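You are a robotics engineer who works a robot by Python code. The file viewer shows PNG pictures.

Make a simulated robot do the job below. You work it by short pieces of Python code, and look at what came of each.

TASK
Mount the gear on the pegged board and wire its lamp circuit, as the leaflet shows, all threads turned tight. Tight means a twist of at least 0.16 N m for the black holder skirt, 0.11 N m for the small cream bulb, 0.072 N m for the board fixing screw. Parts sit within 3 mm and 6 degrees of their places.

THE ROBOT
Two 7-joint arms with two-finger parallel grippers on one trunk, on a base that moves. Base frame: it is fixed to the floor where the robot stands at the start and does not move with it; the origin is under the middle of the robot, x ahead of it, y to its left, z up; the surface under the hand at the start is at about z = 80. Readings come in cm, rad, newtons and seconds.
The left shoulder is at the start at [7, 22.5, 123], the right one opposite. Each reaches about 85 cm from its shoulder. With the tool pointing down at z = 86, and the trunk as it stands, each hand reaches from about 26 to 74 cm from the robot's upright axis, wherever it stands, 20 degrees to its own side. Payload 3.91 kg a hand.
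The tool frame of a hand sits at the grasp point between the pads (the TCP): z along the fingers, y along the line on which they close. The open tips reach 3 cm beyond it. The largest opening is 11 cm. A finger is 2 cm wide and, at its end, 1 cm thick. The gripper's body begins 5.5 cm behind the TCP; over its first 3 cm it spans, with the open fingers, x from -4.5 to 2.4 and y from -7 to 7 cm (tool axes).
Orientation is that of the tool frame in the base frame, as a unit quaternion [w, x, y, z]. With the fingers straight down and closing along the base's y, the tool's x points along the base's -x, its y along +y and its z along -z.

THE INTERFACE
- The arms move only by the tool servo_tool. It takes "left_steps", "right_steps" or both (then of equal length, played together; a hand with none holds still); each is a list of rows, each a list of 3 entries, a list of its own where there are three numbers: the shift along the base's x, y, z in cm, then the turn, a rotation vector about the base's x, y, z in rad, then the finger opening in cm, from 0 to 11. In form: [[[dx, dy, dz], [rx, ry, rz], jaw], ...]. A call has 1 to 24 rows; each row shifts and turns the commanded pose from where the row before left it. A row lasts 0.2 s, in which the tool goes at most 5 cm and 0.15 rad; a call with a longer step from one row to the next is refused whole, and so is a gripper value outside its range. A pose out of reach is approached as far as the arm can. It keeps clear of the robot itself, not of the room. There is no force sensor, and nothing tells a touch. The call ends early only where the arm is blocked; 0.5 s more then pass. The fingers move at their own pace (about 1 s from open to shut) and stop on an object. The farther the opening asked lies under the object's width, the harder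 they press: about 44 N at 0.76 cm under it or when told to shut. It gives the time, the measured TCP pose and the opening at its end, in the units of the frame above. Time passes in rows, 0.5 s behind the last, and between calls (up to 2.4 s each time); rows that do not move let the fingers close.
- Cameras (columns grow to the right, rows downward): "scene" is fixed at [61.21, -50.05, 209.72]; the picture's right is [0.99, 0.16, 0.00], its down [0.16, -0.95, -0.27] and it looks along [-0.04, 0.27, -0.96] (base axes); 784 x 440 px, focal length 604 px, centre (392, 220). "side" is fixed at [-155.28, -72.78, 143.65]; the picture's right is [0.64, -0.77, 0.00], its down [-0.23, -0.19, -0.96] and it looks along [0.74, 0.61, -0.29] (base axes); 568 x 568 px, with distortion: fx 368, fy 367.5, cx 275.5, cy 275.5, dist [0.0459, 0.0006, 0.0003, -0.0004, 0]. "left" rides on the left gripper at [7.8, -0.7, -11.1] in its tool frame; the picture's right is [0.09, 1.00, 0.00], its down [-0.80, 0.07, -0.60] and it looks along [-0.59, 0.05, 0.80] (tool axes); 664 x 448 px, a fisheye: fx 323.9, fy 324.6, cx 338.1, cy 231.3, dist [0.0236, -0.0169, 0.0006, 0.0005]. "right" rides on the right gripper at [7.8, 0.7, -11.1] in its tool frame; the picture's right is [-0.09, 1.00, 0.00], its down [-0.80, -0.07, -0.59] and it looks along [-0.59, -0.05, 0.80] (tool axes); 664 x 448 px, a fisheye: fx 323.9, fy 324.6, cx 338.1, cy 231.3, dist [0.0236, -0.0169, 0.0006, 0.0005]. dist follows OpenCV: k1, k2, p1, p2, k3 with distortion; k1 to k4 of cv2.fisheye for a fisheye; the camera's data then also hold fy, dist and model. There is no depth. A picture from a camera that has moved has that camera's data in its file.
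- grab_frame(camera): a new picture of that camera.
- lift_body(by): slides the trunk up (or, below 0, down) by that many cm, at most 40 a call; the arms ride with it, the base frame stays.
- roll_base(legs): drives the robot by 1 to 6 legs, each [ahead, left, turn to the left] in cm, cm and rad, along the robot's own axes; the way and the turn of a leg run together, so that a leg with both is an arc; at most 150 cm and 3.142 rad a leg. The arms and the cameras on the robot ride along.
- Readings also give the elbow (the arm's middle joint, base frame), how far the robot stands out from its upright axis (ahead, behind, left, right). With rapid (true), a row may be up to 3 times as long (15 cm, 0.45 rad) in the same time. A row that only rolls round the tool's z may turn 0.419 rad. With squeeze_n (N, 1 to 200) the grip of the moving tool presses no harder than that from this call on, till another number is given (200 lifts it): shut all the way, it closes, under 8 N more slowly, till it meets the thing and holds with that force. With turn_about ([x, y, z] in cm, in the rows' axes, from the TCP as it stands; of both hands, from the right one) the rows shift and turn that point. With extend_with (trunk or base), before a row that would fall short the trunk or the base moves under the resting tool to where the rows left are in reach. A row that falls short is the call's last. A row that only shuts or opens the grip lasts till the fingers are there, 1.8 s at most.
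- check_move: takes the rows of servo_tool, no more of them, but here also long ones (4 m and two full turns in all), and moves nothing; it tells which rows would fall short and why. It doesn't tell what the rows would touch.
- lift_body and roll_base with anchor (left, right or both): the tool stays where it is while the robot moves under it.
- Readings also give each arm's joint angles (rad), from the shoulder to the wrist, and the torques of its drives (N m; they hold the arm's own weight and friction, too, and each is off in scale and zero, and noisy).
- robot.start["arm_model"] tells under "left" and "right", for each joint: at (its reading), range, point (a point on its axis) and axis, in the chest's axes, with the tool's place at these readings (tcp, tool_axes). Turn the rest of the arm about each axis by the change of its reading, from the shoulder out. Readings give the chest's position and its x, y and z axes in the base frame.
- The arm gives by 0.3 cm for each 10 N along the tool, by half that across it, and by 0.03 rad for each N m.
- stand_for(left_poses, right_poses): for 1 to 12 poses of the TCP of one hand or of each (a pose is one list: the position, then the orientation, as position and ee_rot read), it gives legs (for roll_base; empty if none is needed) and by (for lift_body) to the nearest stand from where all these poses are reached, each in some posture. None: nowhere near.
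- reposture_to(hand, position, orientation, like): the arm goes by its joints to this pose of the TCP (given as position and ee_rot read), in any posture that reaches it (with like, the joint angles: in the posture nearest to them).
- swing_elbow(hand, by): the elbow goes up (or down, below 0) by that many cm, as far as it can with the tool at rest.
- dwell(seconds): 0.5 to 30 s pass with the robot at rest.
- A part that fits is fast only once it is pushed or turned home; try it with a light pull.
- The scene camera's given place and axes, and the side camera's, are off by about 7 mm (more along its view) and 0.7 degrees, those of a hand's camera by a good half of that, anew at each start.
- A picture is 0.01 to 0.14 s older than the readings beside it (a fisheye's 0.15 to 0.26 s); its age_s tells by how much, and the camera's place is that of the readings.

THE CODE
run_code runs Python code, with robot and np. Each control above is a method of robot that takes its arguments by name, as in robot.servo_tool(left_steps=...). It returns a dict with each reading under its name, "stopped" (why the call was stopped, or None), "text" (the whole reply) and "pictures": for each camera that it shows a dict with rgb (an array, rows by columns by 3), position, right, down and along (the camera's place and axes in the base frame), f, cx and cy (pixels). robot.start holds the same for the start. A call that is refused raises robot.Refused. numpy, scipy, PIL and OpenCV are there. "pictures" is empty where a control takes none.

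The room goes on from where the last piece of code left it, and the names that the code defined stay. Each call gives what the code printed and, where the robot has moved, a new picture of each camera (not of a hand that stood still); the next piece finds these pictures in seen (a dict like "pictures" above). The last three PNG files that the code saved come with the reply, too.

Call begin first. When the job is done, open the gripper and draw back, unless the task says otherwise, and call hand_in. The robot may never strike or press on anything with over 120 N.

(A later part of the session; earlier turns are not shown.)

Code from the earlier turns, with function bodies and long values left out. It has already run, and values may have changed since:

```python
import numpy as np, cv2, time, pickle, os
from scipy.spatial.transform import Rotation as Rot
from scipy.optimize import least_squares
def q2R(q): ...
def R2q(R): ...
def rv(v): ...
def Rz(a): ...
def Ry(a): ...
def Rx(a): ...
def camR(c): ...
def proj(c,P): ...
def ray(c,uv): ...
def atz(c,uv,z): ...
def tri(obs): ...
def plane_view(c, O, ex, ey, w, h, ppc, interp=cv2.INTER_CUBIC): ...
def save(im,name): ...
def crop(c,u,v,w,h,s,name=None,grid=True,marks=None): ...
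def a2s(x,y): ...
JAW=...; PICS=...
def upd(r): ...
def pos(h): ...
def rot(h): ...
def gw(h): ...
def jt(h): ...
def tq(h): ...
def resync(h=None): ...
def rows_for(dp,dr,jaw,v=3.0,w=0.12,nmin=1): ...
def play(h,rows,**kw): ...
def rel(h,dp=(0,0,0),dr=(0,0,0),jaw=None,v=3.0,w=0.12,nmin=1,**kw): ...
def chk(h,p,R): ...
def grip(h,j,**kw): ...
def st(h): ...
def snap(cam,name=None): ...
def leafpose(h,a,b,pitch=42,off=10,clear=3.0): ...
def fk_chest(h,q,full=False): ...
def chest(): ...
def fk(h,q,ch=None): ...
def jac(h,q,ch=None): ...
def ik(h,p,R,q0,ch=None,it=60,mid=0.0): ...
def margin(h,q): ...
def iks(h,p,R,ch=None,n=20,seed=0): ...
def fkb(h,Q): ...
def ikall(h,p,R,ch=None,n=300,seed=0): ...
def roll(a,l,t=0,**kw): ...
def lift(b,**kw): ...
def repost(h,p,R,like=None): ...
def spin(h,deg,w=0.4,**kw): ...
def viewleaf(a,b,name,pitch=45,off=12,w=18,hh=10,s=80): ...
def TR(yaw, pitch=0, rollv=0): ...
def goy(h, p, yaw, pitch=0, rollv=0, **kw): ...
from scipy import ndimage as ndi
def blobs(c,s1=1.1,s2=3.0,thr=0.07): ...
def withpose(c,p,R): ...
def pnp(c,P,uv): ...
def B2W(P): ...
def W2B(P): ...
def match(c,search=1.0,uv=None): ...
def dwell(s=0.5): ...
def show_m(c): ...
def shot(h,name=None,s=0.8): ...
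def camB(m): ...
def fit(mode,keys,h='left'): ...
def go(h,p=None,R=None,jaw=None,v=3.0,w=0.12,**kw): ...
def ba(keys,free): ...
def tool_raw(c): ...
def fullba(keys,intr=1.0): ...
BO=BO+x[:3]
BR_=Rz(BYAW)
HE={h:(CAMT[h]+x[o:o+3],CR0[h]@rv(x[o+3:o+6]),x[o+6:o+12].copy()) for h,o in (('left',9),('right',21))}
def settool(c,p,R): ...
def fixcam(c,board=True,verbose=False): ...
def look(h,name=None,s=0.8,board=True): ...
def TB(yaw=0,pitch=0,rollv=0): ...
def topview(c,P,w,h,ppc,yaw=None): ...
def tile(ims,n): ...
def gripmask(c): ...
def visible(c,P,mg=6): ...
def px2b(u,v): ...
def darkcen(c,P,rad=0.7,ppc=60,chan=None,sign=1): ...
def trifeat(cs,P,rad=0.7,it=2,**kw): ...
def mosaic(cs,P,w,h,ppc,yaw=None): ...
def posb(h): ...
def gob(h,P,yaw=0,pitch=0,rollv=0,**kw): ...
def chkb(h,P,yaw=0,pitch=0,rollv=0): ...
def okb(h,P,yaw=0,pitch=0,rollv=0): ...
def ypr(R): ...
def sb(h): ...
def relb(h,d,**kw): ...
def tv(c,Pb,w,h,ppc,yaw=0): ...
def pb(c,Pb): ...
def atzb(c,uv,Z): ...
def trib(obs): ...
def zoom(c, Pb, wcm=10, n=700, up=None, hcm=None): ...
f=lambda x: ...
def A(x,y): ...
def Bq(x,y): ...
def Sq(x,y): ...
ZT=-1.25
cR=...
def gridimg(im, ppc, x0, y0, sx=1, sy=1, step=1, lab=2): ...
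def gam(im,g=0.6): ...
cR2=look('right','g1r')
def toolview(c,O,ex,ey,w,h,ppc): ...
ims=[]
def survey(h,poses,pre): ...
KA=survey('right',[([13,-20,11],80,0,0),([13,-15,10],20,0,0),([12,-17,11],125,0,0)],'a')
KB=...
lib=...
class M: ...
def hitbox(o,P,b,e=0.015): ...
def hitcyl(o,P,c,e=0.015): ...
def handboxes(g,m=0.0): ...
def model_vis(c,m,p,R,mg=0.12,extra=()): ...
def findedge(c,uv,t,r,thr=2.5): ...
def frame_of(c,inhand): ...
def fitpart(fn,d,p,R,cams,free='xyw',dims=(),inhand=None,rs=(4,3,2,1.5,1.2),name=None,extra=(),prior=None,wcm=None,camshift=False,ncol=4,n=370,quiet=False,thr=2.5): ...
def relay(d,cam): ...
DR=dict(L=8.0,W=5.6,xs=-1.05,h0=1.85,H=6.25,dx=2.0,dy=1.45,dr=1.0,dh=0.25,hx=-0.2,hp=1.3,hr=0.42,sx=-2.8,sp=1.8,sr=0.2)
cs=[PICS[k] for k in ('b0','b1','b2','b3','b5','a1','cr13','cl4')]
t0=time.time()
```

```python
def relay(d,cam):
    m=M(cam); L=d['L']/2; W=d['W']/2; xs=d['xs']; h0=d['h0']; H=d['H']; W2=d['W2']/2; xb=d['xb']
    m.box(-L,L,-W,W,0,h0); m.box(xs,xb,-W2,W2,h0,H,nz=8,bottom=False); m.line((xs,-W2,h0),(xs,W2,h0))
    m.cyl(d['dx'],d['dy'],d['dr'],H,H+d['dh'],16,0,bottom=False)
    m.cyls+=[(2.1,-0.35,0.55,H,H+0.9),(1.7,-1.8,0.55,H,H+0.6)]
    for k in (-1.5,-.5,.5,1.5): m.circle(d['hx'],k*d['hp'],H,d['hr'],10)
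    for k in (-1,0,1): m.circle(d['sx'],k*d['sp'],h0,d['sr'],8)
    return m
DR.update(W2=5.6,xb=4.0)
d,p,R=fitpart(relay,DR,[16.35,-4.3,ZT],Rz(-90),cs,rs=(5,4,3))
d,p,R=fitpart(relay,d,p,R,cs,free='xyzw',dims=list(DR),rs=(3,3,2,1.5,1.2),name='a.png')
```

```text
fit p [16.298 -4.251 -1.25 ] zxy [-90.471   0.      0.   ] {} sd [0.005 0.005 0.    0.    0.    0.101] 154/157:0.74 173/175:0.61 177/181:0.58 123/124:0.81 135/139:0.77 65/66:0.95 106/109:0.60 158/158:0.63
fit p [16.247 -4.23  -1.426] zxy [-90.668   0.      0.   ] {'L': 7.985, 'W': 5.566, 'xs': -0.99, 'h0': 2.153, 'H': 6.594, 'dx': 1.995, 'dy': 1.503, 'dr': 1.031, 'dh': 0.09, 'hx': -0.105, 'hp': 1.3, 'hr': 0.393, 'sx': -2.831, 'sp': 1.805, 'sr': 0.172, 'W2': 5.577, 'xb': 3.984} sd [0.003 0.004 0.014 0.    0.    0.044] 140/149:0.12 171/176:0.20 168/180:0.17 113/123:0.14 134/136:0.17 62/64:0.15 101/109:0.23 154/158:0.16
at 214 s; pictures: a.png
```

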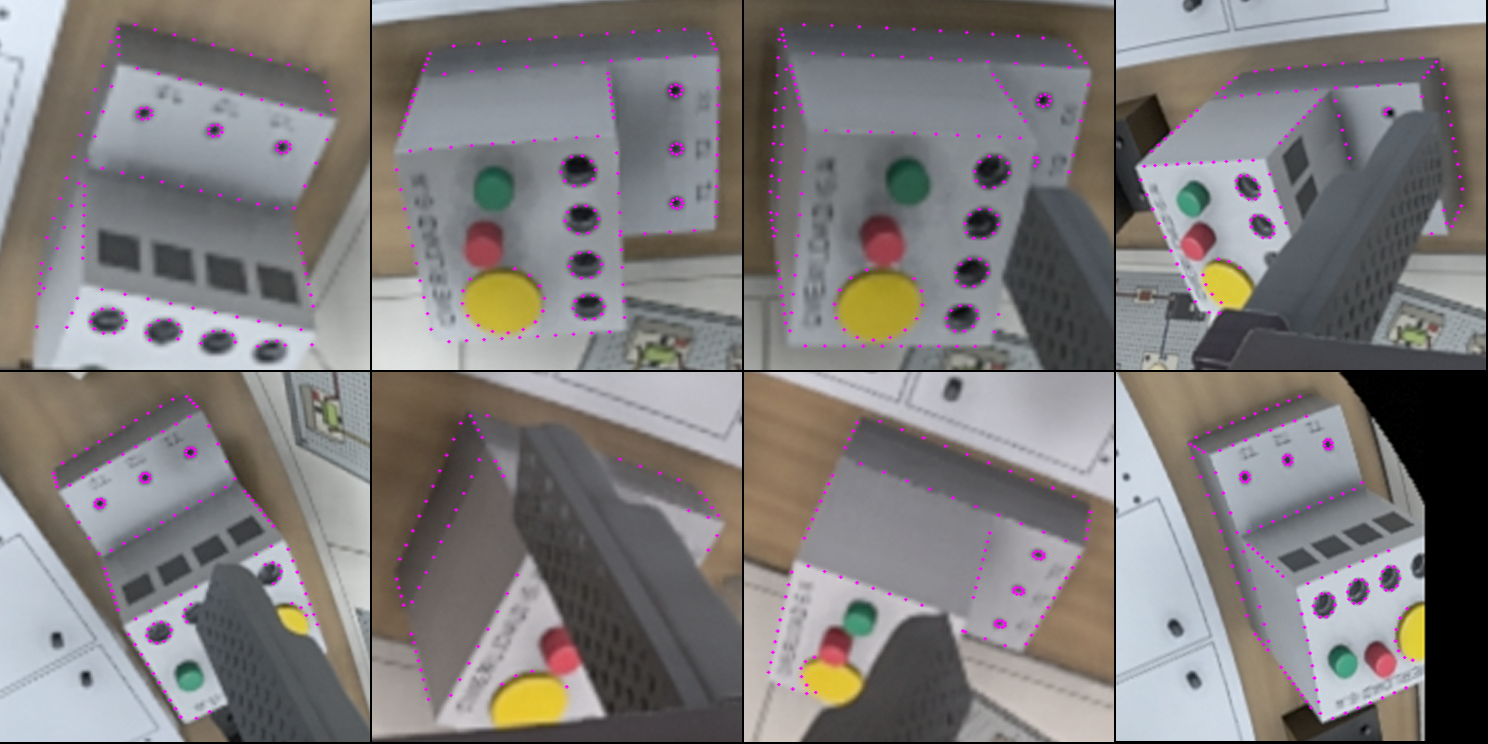

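```python
ZT=-1.4; DR=dict(d); DR['H']-=0.026; DR['h0']-=0.026
PARTS={'ry':[relay,DR,np.array([p[0],p[1],ZT]),R]}
d,p,R=fitpart(relay,DR,[37.15,-32.1,ZT],Rz(88),[PICS['s1'],PICS['s2']],rs=(5,4,3,2,1.5),camshift=True)
PARTS['rb']=[relay,DR,p,R]
def mcb(d,cam):
    m=M(cam); L=d['L']/2; W=d['W']/2; h0=d['h0']; H=d['H']; l=d['l']/2; w=d['w']/2
    m.box(-W,W,-L,L,0,h0); m.box(-w,w,-l+d['o'],l+d['o'],h0,H,bottom=False)
    for sx in (-1,1):
        for sy in (-1,1): m.circle(sx*d['sx'],sy*d['sy'],h0,d['sr'],8)
    m.box(-.55,.55,d['ly']-.4,d['ly']+.4,H,H+d['lh'],n=4,nz=2,bottom=False)
    return m
def fuseb(d,cam):
    m=M(cam); L=d['L']/2; W=d['W']/2; H=d['H']
    m.box(-W,W,-L,L,0,H); m.rect(-d['a'],d['a'],-d['b'],d['b'],H,8)
    for sy in (-1,1): m.circle(0,sy*d['sy'],H,d['sr'],8)
    return m
ims=[gam(zoom(PICS[k],[16.6,-15.7,1],11,490),0.5) for k in ('a0','a1','a2')]+[gam(zoom(PICS[k],[16.6,7,0],7,490),0.8) for k in ('b0','b3','b4')]
save(tile(ims,3),'a.png')
ims=[gridimg(gam(tv(PICS[k],[16.5,-16,0.8],10,12,48),0.5),48,-16,16.5,-1,-1,lab=1) for k in ('a0','a2')]+[gridimg(tv(PICS['b0'],[16.5,7,0.8],10,12,48),48,7,16.5,-1,-1,lab=1)]
save(tile(ims,3),'b.png')
```

```text
fit p [ 36.964 -32.13   -1.4  ] zxy [91.203  0.     0.   ] {} sd [0.038 0.033 0.    0.    0.    0.121] 181/194:0.22 196/207:0.19
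at 214 s; pictures: a.png, b.png
```

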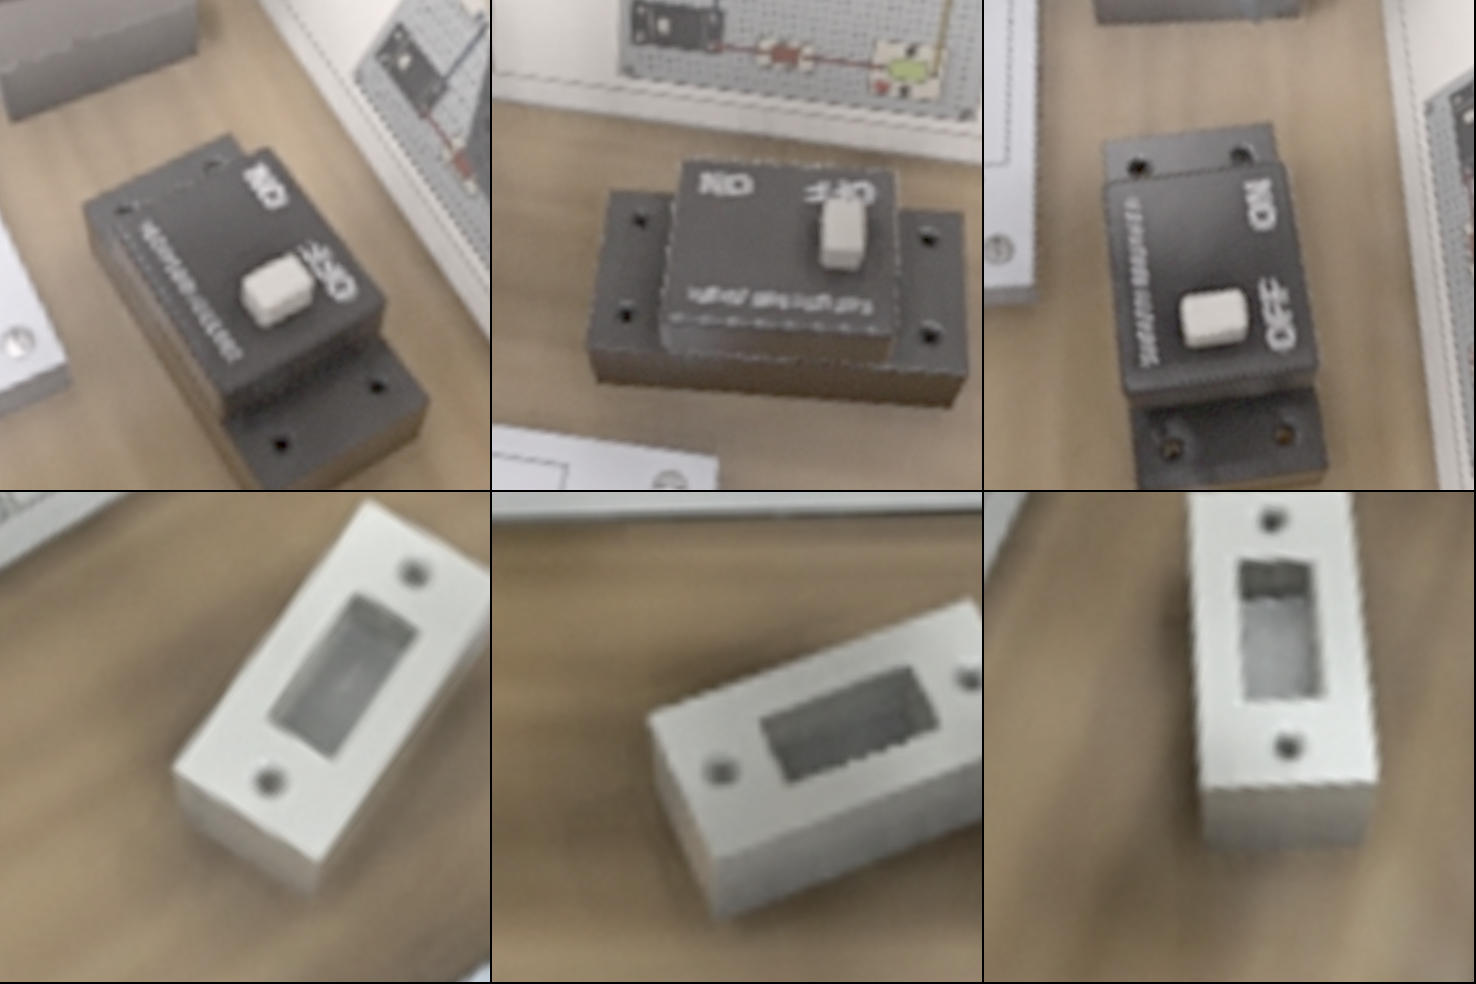

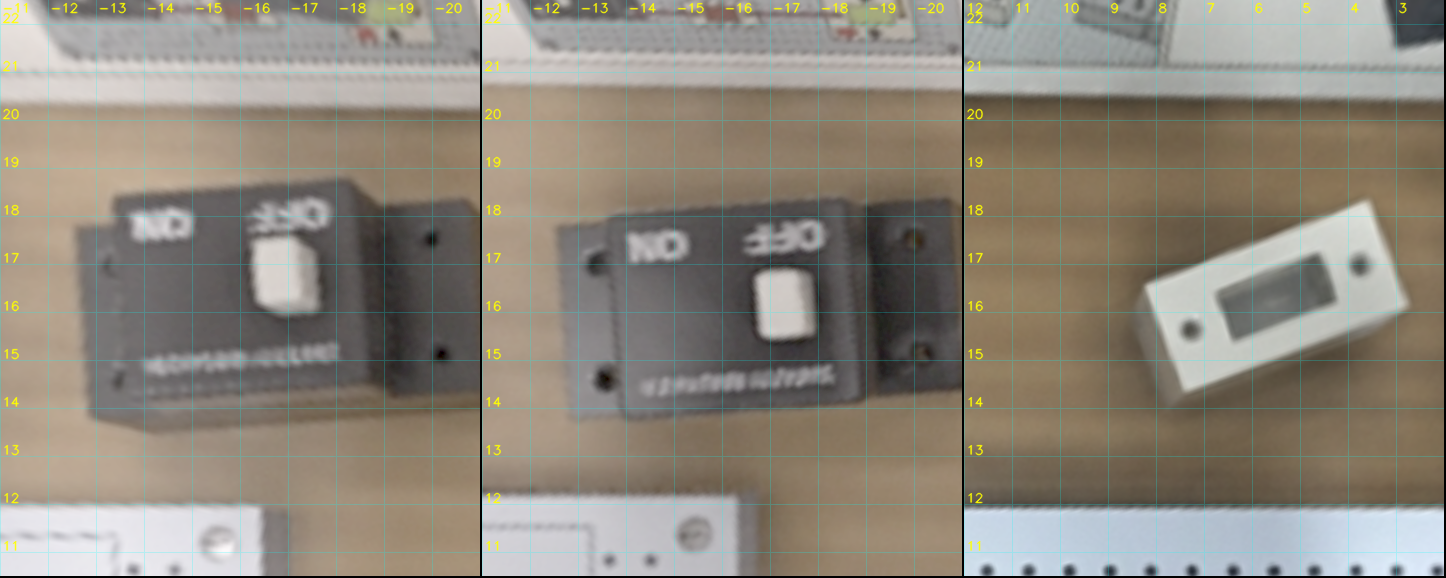

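```python
DM=dict(L=8.2,W=4.0,h0=2.2,H=3.8,l=4.8,w=4.0,o=0.0,sx=1.2,sy=3.3,sr=0.17,ly=1.0,lh=0.9)
cs=[PICS[k] for k in ('a0','a1','a2','b2','b1','g1r','g0r')]
for c in cs: c['gam']=0.6; c.pop('fl',None)
d,p,R=fitpart(mcb,DM,[16.05,-16.75,ZT],Rz(184),cs,rs=(4,3))
d,p,R=fitpart(mcb,d,p,R,cs,dims=list(DM),rs=(4,3,3,2,1.5,1.2),name='a.png'); DM=d; PARTS['mcb']=[mcb,DM,p,R]
DF=dict(L=4.95,W=2.4,H=2.15,a=0.55,b=1.15,sy=1.9,sr=0.18)
cs=[PICS[k] for k in ('b0','b1','b3','b4','b5','b2','cl7','cr13')]
d,p,R=fitpart(fuseb,DF,[16.3,5.5,ZT],Rz(21),cs,rs=(4,3))
d,p,R=fitpart(fuseb,d,p,R,cs,dims=list(DF),rs=(3,2,1.5,1.2),name='b.png'); DF=d; PARTS['fuse']=[fuseb,DF,p,R]
```

```text
fit p [ 16.051 -16.771  -1.4  ] zxy [-175.735    0.       0.   ] {} sd [0.005 0.005 0.    0.    0.    0.112] 156/161:0.49 153/155:0.36 139/145:0.72 128/133:0.73 87/87:0.41 164/165:0.33 152/154:0.53
fit p [ 16.087 -16.762  -1.4  ] zxy [-175.873    0.       0.   ] {'L': 8.244, 'W': 4.028, 'h0': 2.135, 'H': 3.649, 'l': 4.721, 'w': 3.975, 'o': -0.061, 'sx': 1.208, 'sy': 3.305, 'sr': 0.147, 'ly': 1.194, 'lh': 0.954} sd [0.003 0.003 0.    0.    0.    0.054] 152/161:0.25 151/154:0.24 137/147:0.40 115/130:0.29 80/89:0.28 161/165:0.17 140/154:0.27
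fit p [16.347  5.48  -1.4  ] zxy [20.924  0.     0.   ] {} sd [0.004 0.004 0.    0.    0.    0.16 ] 117/120:0.30 113/113:0.32 117/120:0.23 120/120:0.27 120/120:0.33 119/120:0.27 86/87:0.20 120/120:0.24
fit p [16.355  5.476 -1.4  ] zxy [20.856  0.     0.   ] {'L': 5.005, 'W': 2.406, 'H': 2.13, 'a': 0.558, 'b': 1.176, 'sy': 1.896, 'sr': 0.186} sd [0.002 0.002 0.    0.    0.    0.078] 114/120:0.18 105/113:0.21 116/120:0.18 115/120:0.16 120/120:0.21 114/120:0.20 86/86:0.23 119/120:0.18
at 214 s; pictures: a.png, b.png
```

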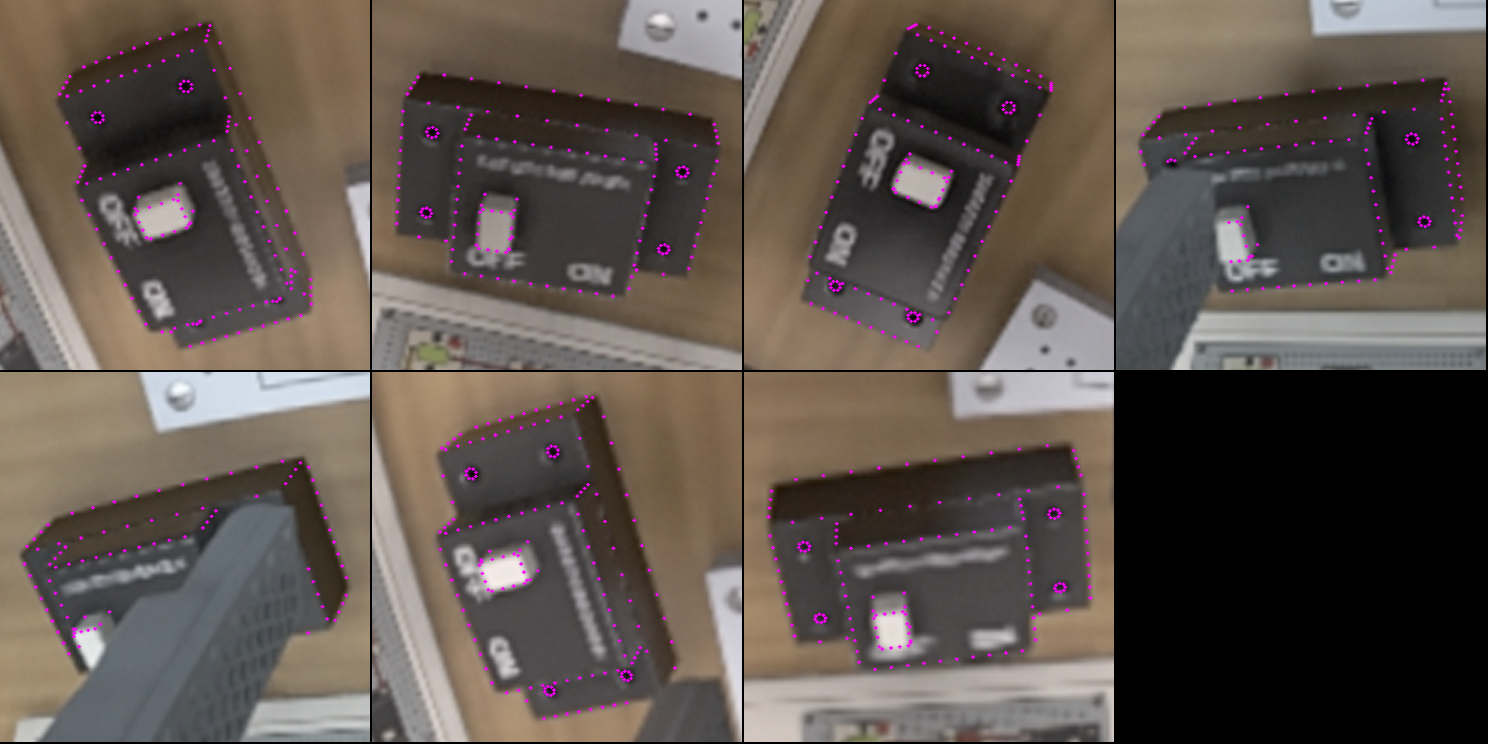

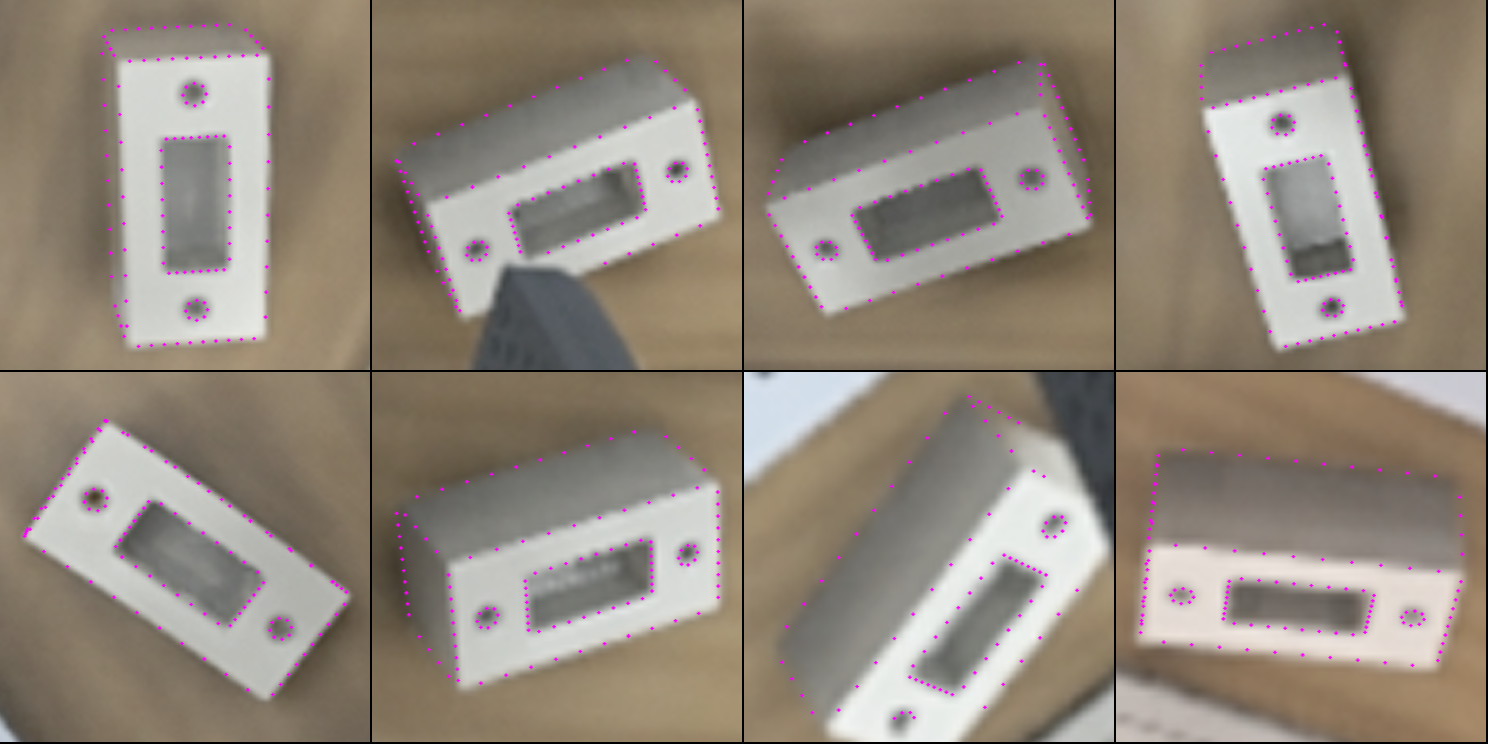

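```python
lib = r'''
def yawof(R): return float(np.degrees(np.arctan2(R[1,0],R[0,0])))
def toolB(c): return W2B(c['P']),BR_.T@c['R']
def prb(c):
    p,R=toolB(c); print(c['hand'],'tool',p,'ypr',ypr(c['R']),'gw',c['gw'],'dots',c['nd'])
def trim(h,P,R,c=None,gain=1.0,**kw):
    # shift the command by the error seen in picture c (board coordinates P, world R)
    c=c or look(h); dp=(B2W(P)-c['P'])*gain; dr=Rot.from_matrix(R@c['R'].T).as_rotvec()*gain
    return rel(h,dp,dr,**kw)
def goyaw(h,P,yaw0,yaw1,pitch=0,rollv=0,**kw):
    # long turn in parts, from yaw0 to yaw1
    n=int(np.ceil(abs(yaw1-yaw0)/120)) or 1; P0=posb(h)
    for i in range(1,n+1): r=gob(h,P0+(np.array(P)-P0)*i/n,yaw0+(yaw1-yaw0)*i/n,pitch,rollv,**kw)
    return r
'''
open('lib11.py','w').write(lib); exec(lib)
fn,d,p,R=PARTS['ry']; G=p+R@[1.5,0,0]; yw=yawof(R)-90; print(G,yw)
print(okb('left',[G[0],G[1],10.5],yw),okb('left',[G[0],G[1],4.0],yw))
gob('left',[G[0],G[1],10.5],yw,jaw=7.2)
c=look('left'); prb(c); trim('left',[G[0],G[1],10.5],TB(yw),c); c=look('left'); prb(c)
fitpart(fn,d,p,R,[c],name='a.png',n=500);
```

```text
[16.229 -5.73  -1.4  ] -180.668234288738
True True
left tool [16.442 -5.834 10.633] ypr [178.984  -0.069  -0.067] gw 7.18 dots 112
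left tool [16.224 -5.619 10.408] ypr [179.494  -0.089  -0.057] gw 7.18 dots 111
fit p [16.247 -4.239 -1.4  ] zxy [-90.727   0.      0.   ] {} sd [0.004 0.004 0.    0.    0.    0.099] 169/176:0.20
at 219 s; pictures: scene, left, side, a.png
```

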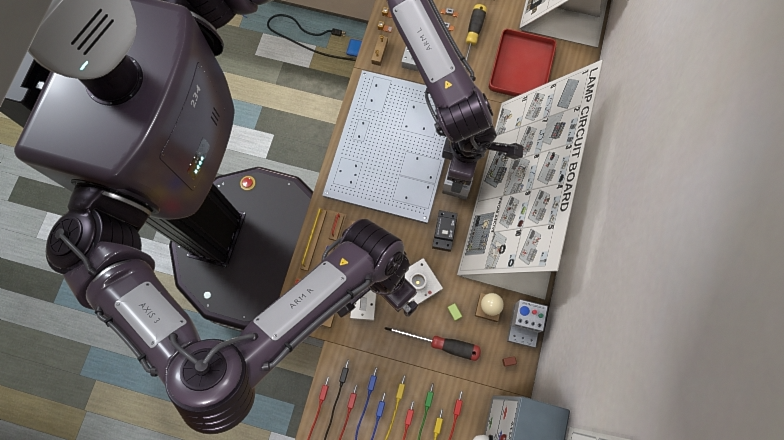

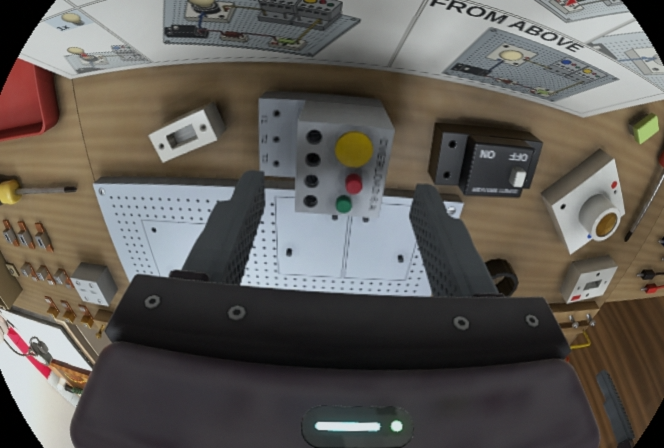

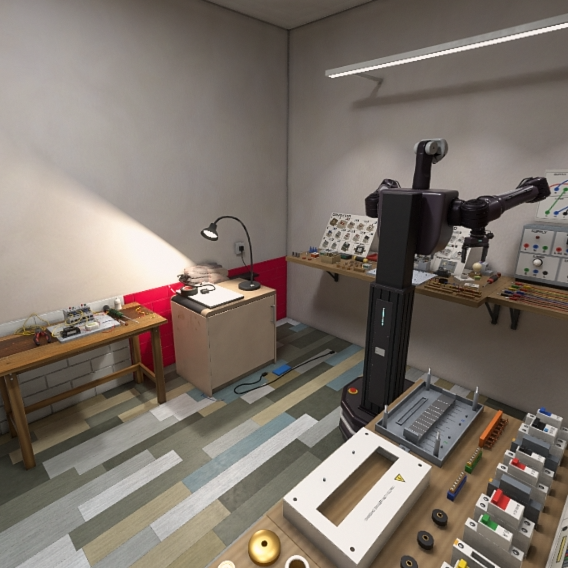

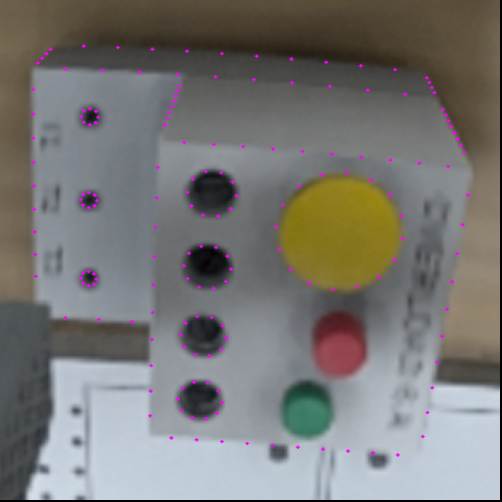

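```python
prev=toolB(look('left',s=0))[0]
for dstep in [(0,0,0),(0,0,0),(0,-.05,0),(0,-.05,0),(0,-.05,0),(0,.05,0),(0,.05,0),(0,0.05,0),(.05,0,0),(.05,0,0),(-.05,0,0),(-.05,0,0),(0,0,.1),(0,0,-.1),(0,0,0),(0,0,0)]:
    relb('left',dstep); c=look('left'); q=toolB(c)[0]; print(np.array(dstep),q-prev,q,'read',posb('left'),ypr(c['R'])); prev=q
```

```text
[0 0 0] [-0.004 -0.008 -0.003] [16.22  -5.627 10.405] read [16.224 -5.466 10.485] [179.479  -0.089  -0.068]
[0 0 0] [0.003 0.005 0.001] [16.223 -5.622 10.405] read [16.224 -5.466 10.485] [179.491  -0.093  -0.059]
[ 0.   -0.05  0.  ] [ 0.017 -0.12  -0.037] [16.241 -5.742 10.368] read [16.25  -5.714 10.315] [179.487  -0.147  -0.082]
[ 0.   -0.05  0.  ] [-0.002 -0.001 -0.003] [16.238 -5.743 10.366] read [16.24  -5.715 10.315] [179.488  -0.15   -0.085]
[ 0.   -0.05  0.  ] [ 0.058 -0.142 -0.08 ] [16.296 -5.885 10.285] read [16.256 -5.864 10.315] [179.473  -0.14   -0.101]
[0.   0.05 0.  ] [-0.     0.003  0.001] [16.296 -5.882 10.286] read [16.256 -5.864 10.315] [179.473  -0.137  -0.1  ]
[0.   0.05 0.  ] [ 0.    -0.002  0.   ] [16.296 -5.884 10.286] read [16.256 -5.864 10.315] [179.472  -0.139  -0.1  ]
[0.   0.05 0.  ] [0.007 0.074 0.037] [16.304 -5.81  10.323] read [16.27  -5.803 10.345] [179.498  -0.095  -0.059]
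[0.05 0.   0.  ] [-0.002 -0.001 -0.003] [16.301 -5.811 10.32 ] read [16.26  -5.804 10.335] [179.497  -0.096  -0.058]
[0.05 0.   0.  ] [0.059 0.025 0.073] [16.361 -5.785 10.393] read [16.274 -5.752 10.545] [179.485  -0.03   -0.072]
[-0.05  0.    0.  ] [-0.002 -0.002 -0.003] [16.359 -5.788 10.39 ] read [16.274 -5.752 10.535] [179.483  -0.034  -0.071]
[-0.05  0.    0.  ] [-0.078  0.028 -0.096] [16.281 -5.76  10.294] read [16.26  -5.713 10.185] [179.473  -0.113  -0.09 ]
[0.  0.  0.1] [ 0.001 -0.003  0.002] [16.282 -5.762 10.296] read [16.26  -5.713 10.195] [179.469  -0.111  -0.091]
[ 0.   0.  -0.1] [-0.001  0.    -0.   ] [16.281 -5.762 10.296] read [16.26  -5.713 10.195] [179.47   -0.109  -0.092]
[0 0 0] [-0.001 -0.    -0.   ] [16.281 -5.763 10.295] read [16.26  -5.713 10.195] [179.467  -0.11   -0.091]
[0 0 0] [0. 0. 0.] [16.281 -5.762 10.295] read [16.26  -5.713 10.195] [179.468  -0.109  -0.091]
at 238 s; pictures: scene, side
```

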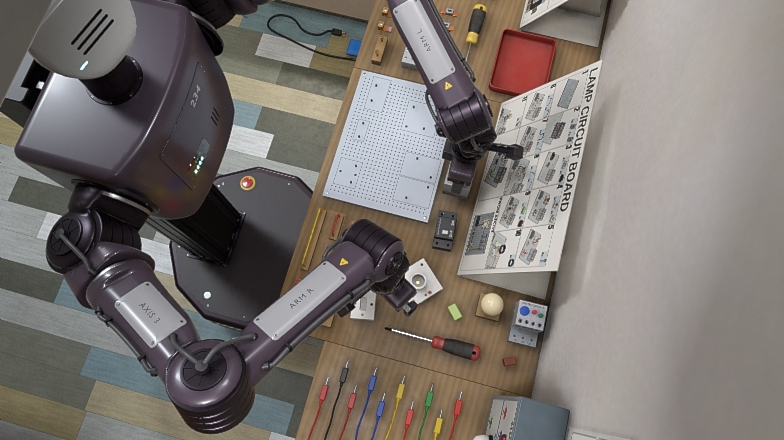

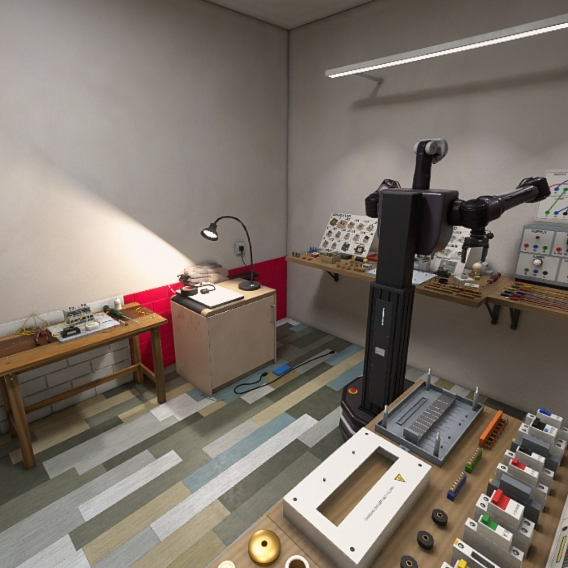

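```python
c=look('left',s=0); e=np.array([G[0],G[1],4.0])-toolB(c)[0]
relb('left',e,v=1.5); c=look('left'); prb(c)
grip('left',3.5); c=look('left','ry_g'); prb(c)
d,p1,R1=fitpart(fn,d,p,R,[c],name='a.png',n=600);
```

```text
left tool [16.259 -5.704  3.975] ypr [179.44   -0.159  -0.11 ] gw 7.18 dots 52
left tool [16.306 -5.689  4.043] ypr [179.464  -0.169  -0.061] gw 4.96 dots 58
fit p [16.238 -4.193 -1.4  ] zxy [-90.825   0.      0.   ] {} sd [0.004 0.004 0.    0.    0.    0.1  ] 125/135:0.38
at 242 s; pictures: scene, left, side, a.png
```

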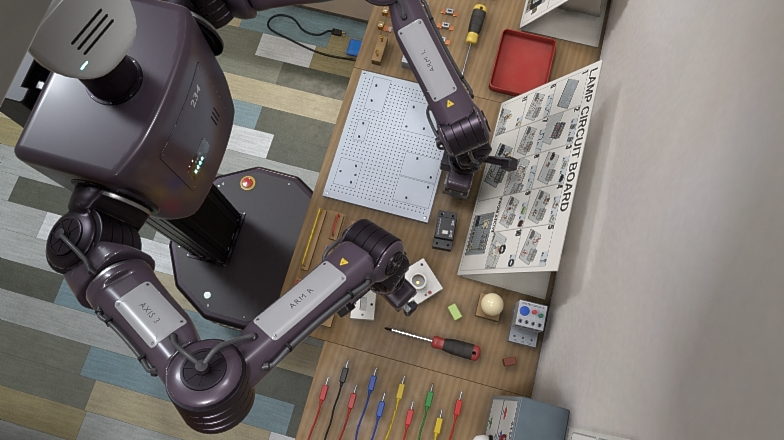

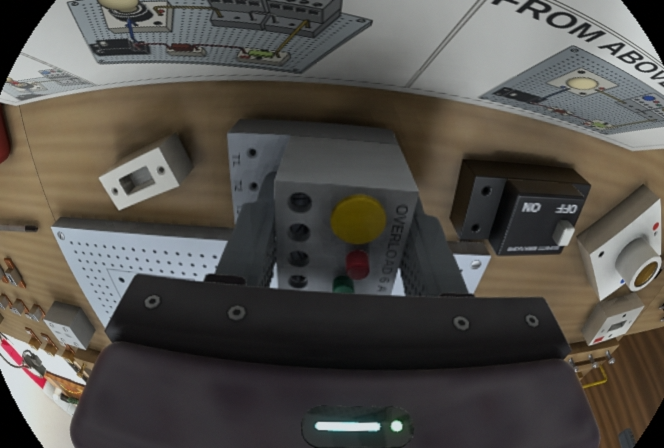

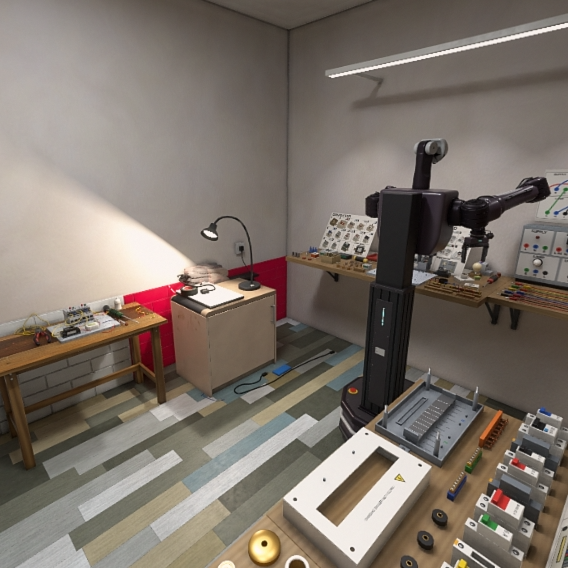

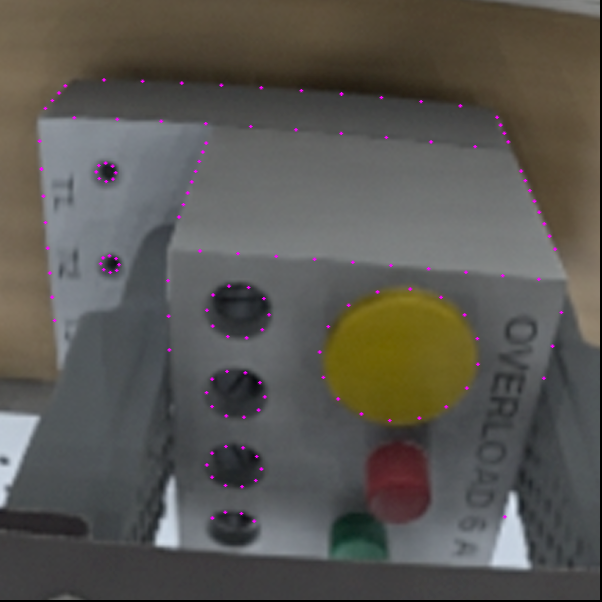

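```python
lib = r'''
def inhand_from(c,p,R):
    tp,tR=toolB(c); return tR.T@(np.array(p)-tp),tR.T@R
def tool_for(IH,Pb,Rb):
    # tool pose (board position, world rotation) that puts the held part at Pb,Rb
    tR=Rb@IH[1].T; return np.array(Pb,float)-tR@IH[0],BR_@tR
def part_from(c,IH):
    tp,tR=toolB(c); return tp+tR@IH[0],tR@IH[1]
def eul(R): return Rot.from_matrix(R).as_euler('ZXY',degrees=True)
def sidepose(h,T,yaw,dist=21,elev=25,off=20):
    pitch=-(90-(elev+off)); R=TB(yaw,pitch); dv=Rz(yaw)@np.array([np.cos(np.radians(elev)),0,-np.sin(np.radians(elev))])
    cam=np.array(T,float)-dv*dist; return cam-BR_.T@R@HE[h][0],yaw,pitch
def both(h,name=None):
    o='left' if h=='right' else 'right'
    a=look(h); b=look(o,s=0); a['occ']=[(b['P'],b['R'],b['gw'])]; b['occ']=[(a['P'],a['R'],a['gw'])]
    if name: PICS[name+'a']=a; PICS[name+'b']=b
    return a,b
'''
open('lib12.py','w').write(lib); exec(lib)
IH=inhand_from(c,p1,R1); print(IH)
relb('left',[0,0,4.5],v=1.5); c=look('left'); prb(c)
_,ip,iR=fitpart(fn,d,IH[0],IH[1],[c],free='xyzuvw',inhand='left',prior=[.1,.1,.1,1,1,1]); print(np.degrees(Rot.from_matrix(iR@IH[1].T).as_rotvec()))
IH=(ip,iR)
TP,TRr=tool_for(IH,[7.3,-10,2.0],np.eye(3)); print(TP,ypr(TRr))
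sp=sidepose('right',[7.3,-10,1],35,23,25); print(sp,okb('right',*sp),chk('left',B2W(TP),TRr))
```

```text
(array([-0.065, -1.49 ,  5.445]), array([[-0.005,  1.   , -0.003],
       [ 1.   ,  0.005, -0.001],
       [-0.001, -0.003, -1.   ]]))
left tool [16.224 -5.638  8.649] ypr [179.458  -0.16   -0.034] gw 4.96 dots 60
fit p [-0.063 -1.484  5.438] zxy  {} sd [0.009 0.008 0.015 0.098 0.102 0.118] 127/135:0.36
[-0.139  0.004  0.043]
[ 8.803 -9.912  7.432] [-89.668  -0.173  -0.2  ]
(array([  2.011, -14.633,   8.399]), 35, -45) True every row is in reach
at 243 s; pictures: scene, left, side
```

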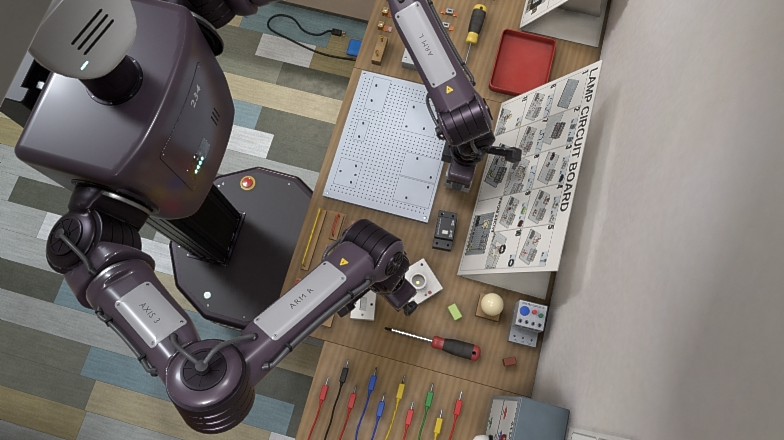

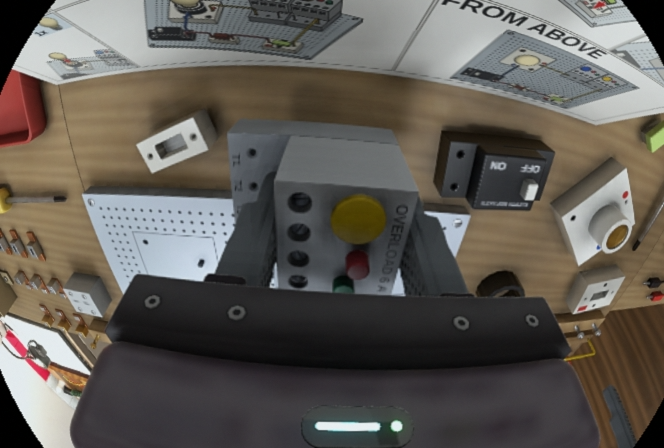

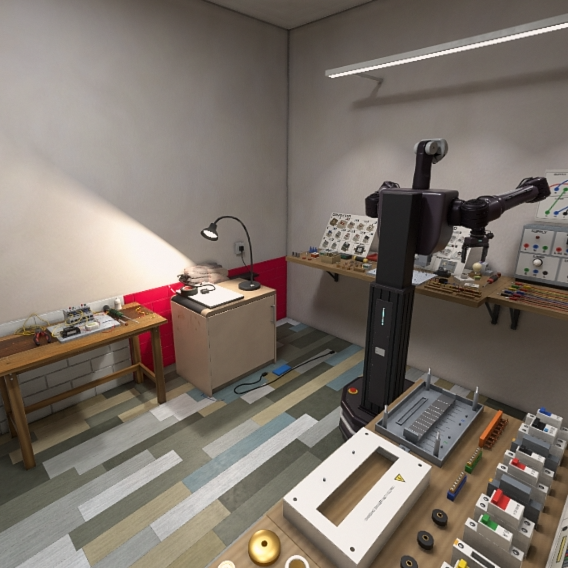

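```python
go('left',B2W(TP+[0,0,1.5]),TRr,v=2)
sp=sidepose('right',[7.3,-10,1],50,25,25)
if okb('right',*sp): gob('right',*sp)
go('left',B2W(TP),TRr,v=1)
a,b=both('left','ry_h'); prb(a); prb(b)
pp,pR=part_from(a,IH); print('own',pp,eul(pR))
fitpart(fn,d,pp,pR,[b],free='xyzuvw')
fitpart(fn,d,pp,pR,[a,b],free='xyzuvw',name='a.png',n=600);
```

```text
left tool [ 8.757 -9.865  7.476] ypr [-89.464   0.001  -0.323] gw 4.96 dots 189
right tool [  2.221 -16.892   9.179] ypr [ 50.133 -45.117  -0.097] gw 10.98 dots 175
own [ 7.243 -9.942  2.047] [0.202 0.173 0.125]
fit p [ 7.236 -9.919  2.017] zxy [0.563 0.399 0.319] {} sd [0.022 0.022 0.012 0.165 0.151 0.191] 126/146:0.32
fit p [ 7.226 -9.936  2.019] zxy [0.128 0.225 0.304] {} sd [0.007 0.009 0.005 0.088 0.076 0.098] 120/136:0.35 124/144:0.35
at 250 s; pictures: scene, right, left, side, a.png
```

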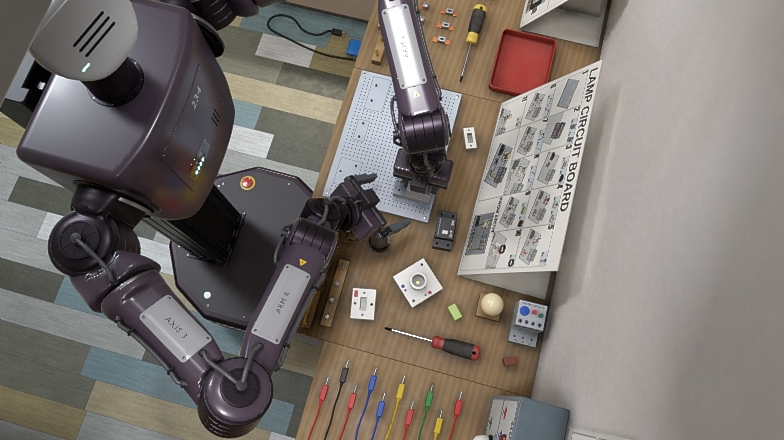

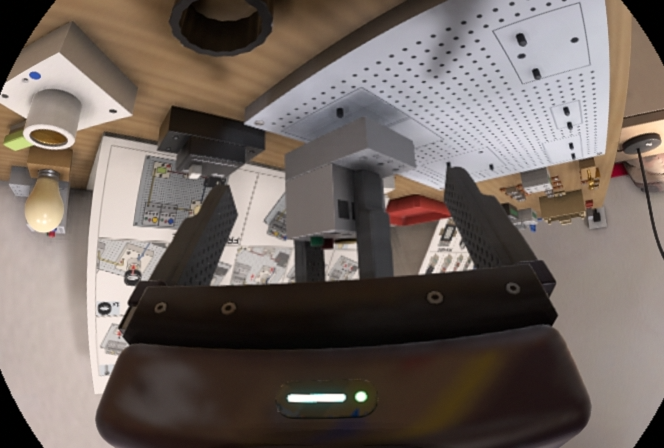

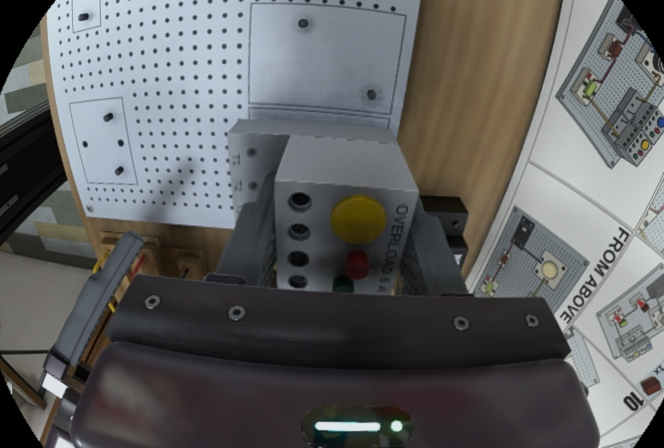

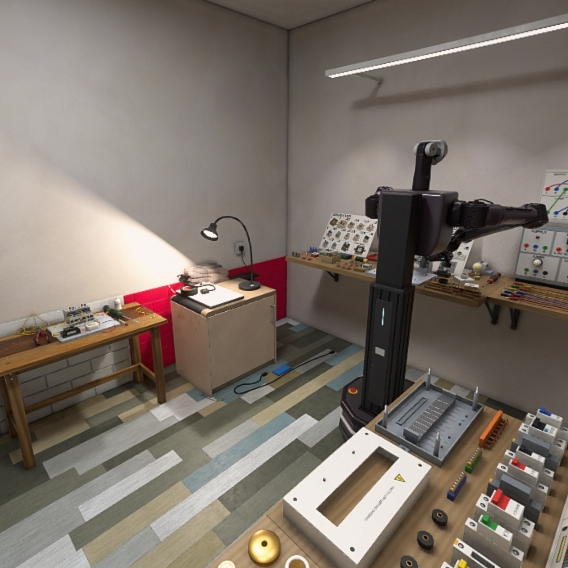

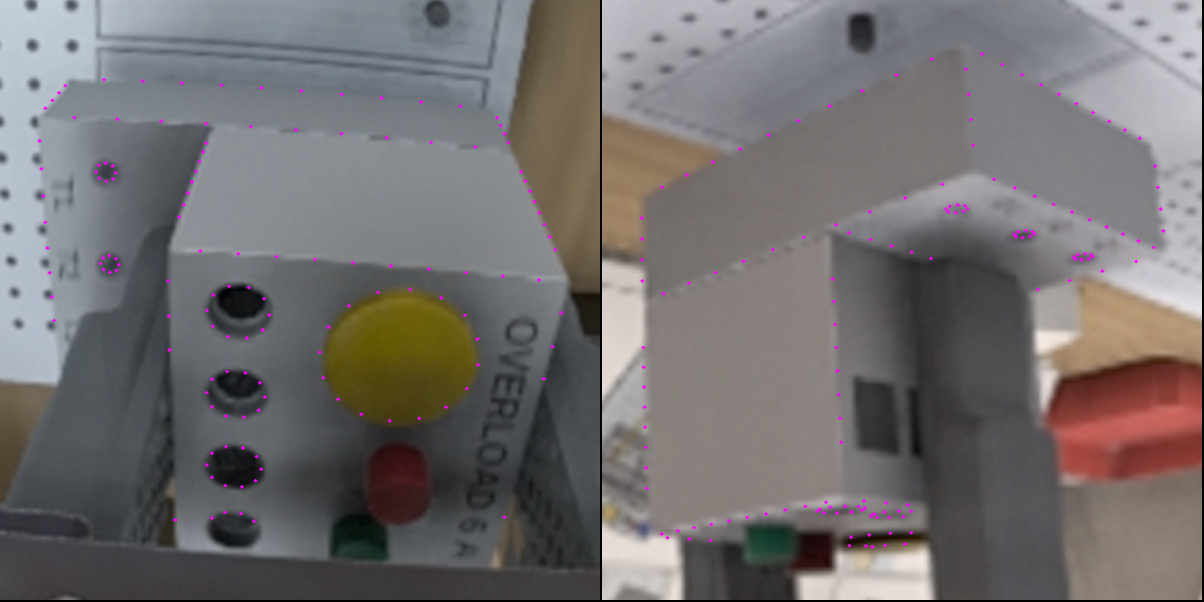

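```python
lib = r'''
def perr(h,IH,Pb,Rb,c=None):
    c=c or look(h); pp,pR=part_from(c,IH)
    return np.array(Pb,float)-pp,Rot.from_matrix(Rb@pR.T).as_rotvec(),c,pp
def stroke(h,dp,dr,up=0.7,lever=None,**kw):
    # shift the command by dp,dr (board axes) by way of a stroke up and down
    dp=np.array(dp,float); dr=np.array(dr,float)
    if lever is not None: dp=dp-np.cross(dr,lever)
    u=np.array([0,0,up]); j=JAW[h]
    top=max(dp[2],0)
    rows=rows_for(BR_@(np.r_[dp[:2],top]+u),BR_@dr,j,2.0)+rows_for([0,0,0],[0,0,0],j)+rows_for(BR_@(np.r_[0,0,dp[2]-top]-u),[0,0,0],j,0.5,nmin=3)
    return play(h,rows,**kw)
def align(h,IH,Pb,Rb,tol=0.025,atol=0.2,n=6,up=0.7,ztol=0.08):
    for i in range(n+1):
        e,a,c,pp=perr(h,IH,Pb,Rb); print('  err',e,np.degrees(a),c['nd'])
        if (np.linalg.norm(e[:2])<tol and abs(e[2])<ztol and np.degrees(np.abs(a)).max()<atol) or i==n: break
        g=1.0 if i<2 else 0.7
        stroke(h,e*g,a*g,up,lever=pp-toolB(c)[0])
    return c
'''
open('lib13.py','w').write(lib); exec(lib)
_,ip,iR=fitpart(fn,d,IH[0],IH[1],[a,b],free='xyzuvw',inhand='left'); IH=(ip,iR)
c=align('left',IH,[7.3,-10,0.9],np.eye(3))
```

```text
fit p [-0.056 -1.501  5.465] zxy  {} sd [0.009 0.007 0.005 0.076 0.088 0.099] 120/136:0.35 124/144:0.35
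  err [ 0.08  -0.063 -1.119] [-0.229 -0.308 -0.124] 189
  err [-0.081 -0.026  0.091] [0.091 0.273 0.384] 189
  err [ 0.007  0.007 -0.03 ] [-0.371  0.098 -0.129] 188
  err [0.163 0.045 0.04 ] [ 0.113  0.163 -0.115] 185
  err [ 0.011 -0.024 -0.003] [ 0.284 -0.378 -0.128] 188
  err [-0.039  0.14  -0.008] [ 0.134  0.071 -0.108] 185
  err [ 0.031  0.094 -0.062] [-0.193 -0.067  0.216] 186
at 264 s; pictures: scene, left, side
```

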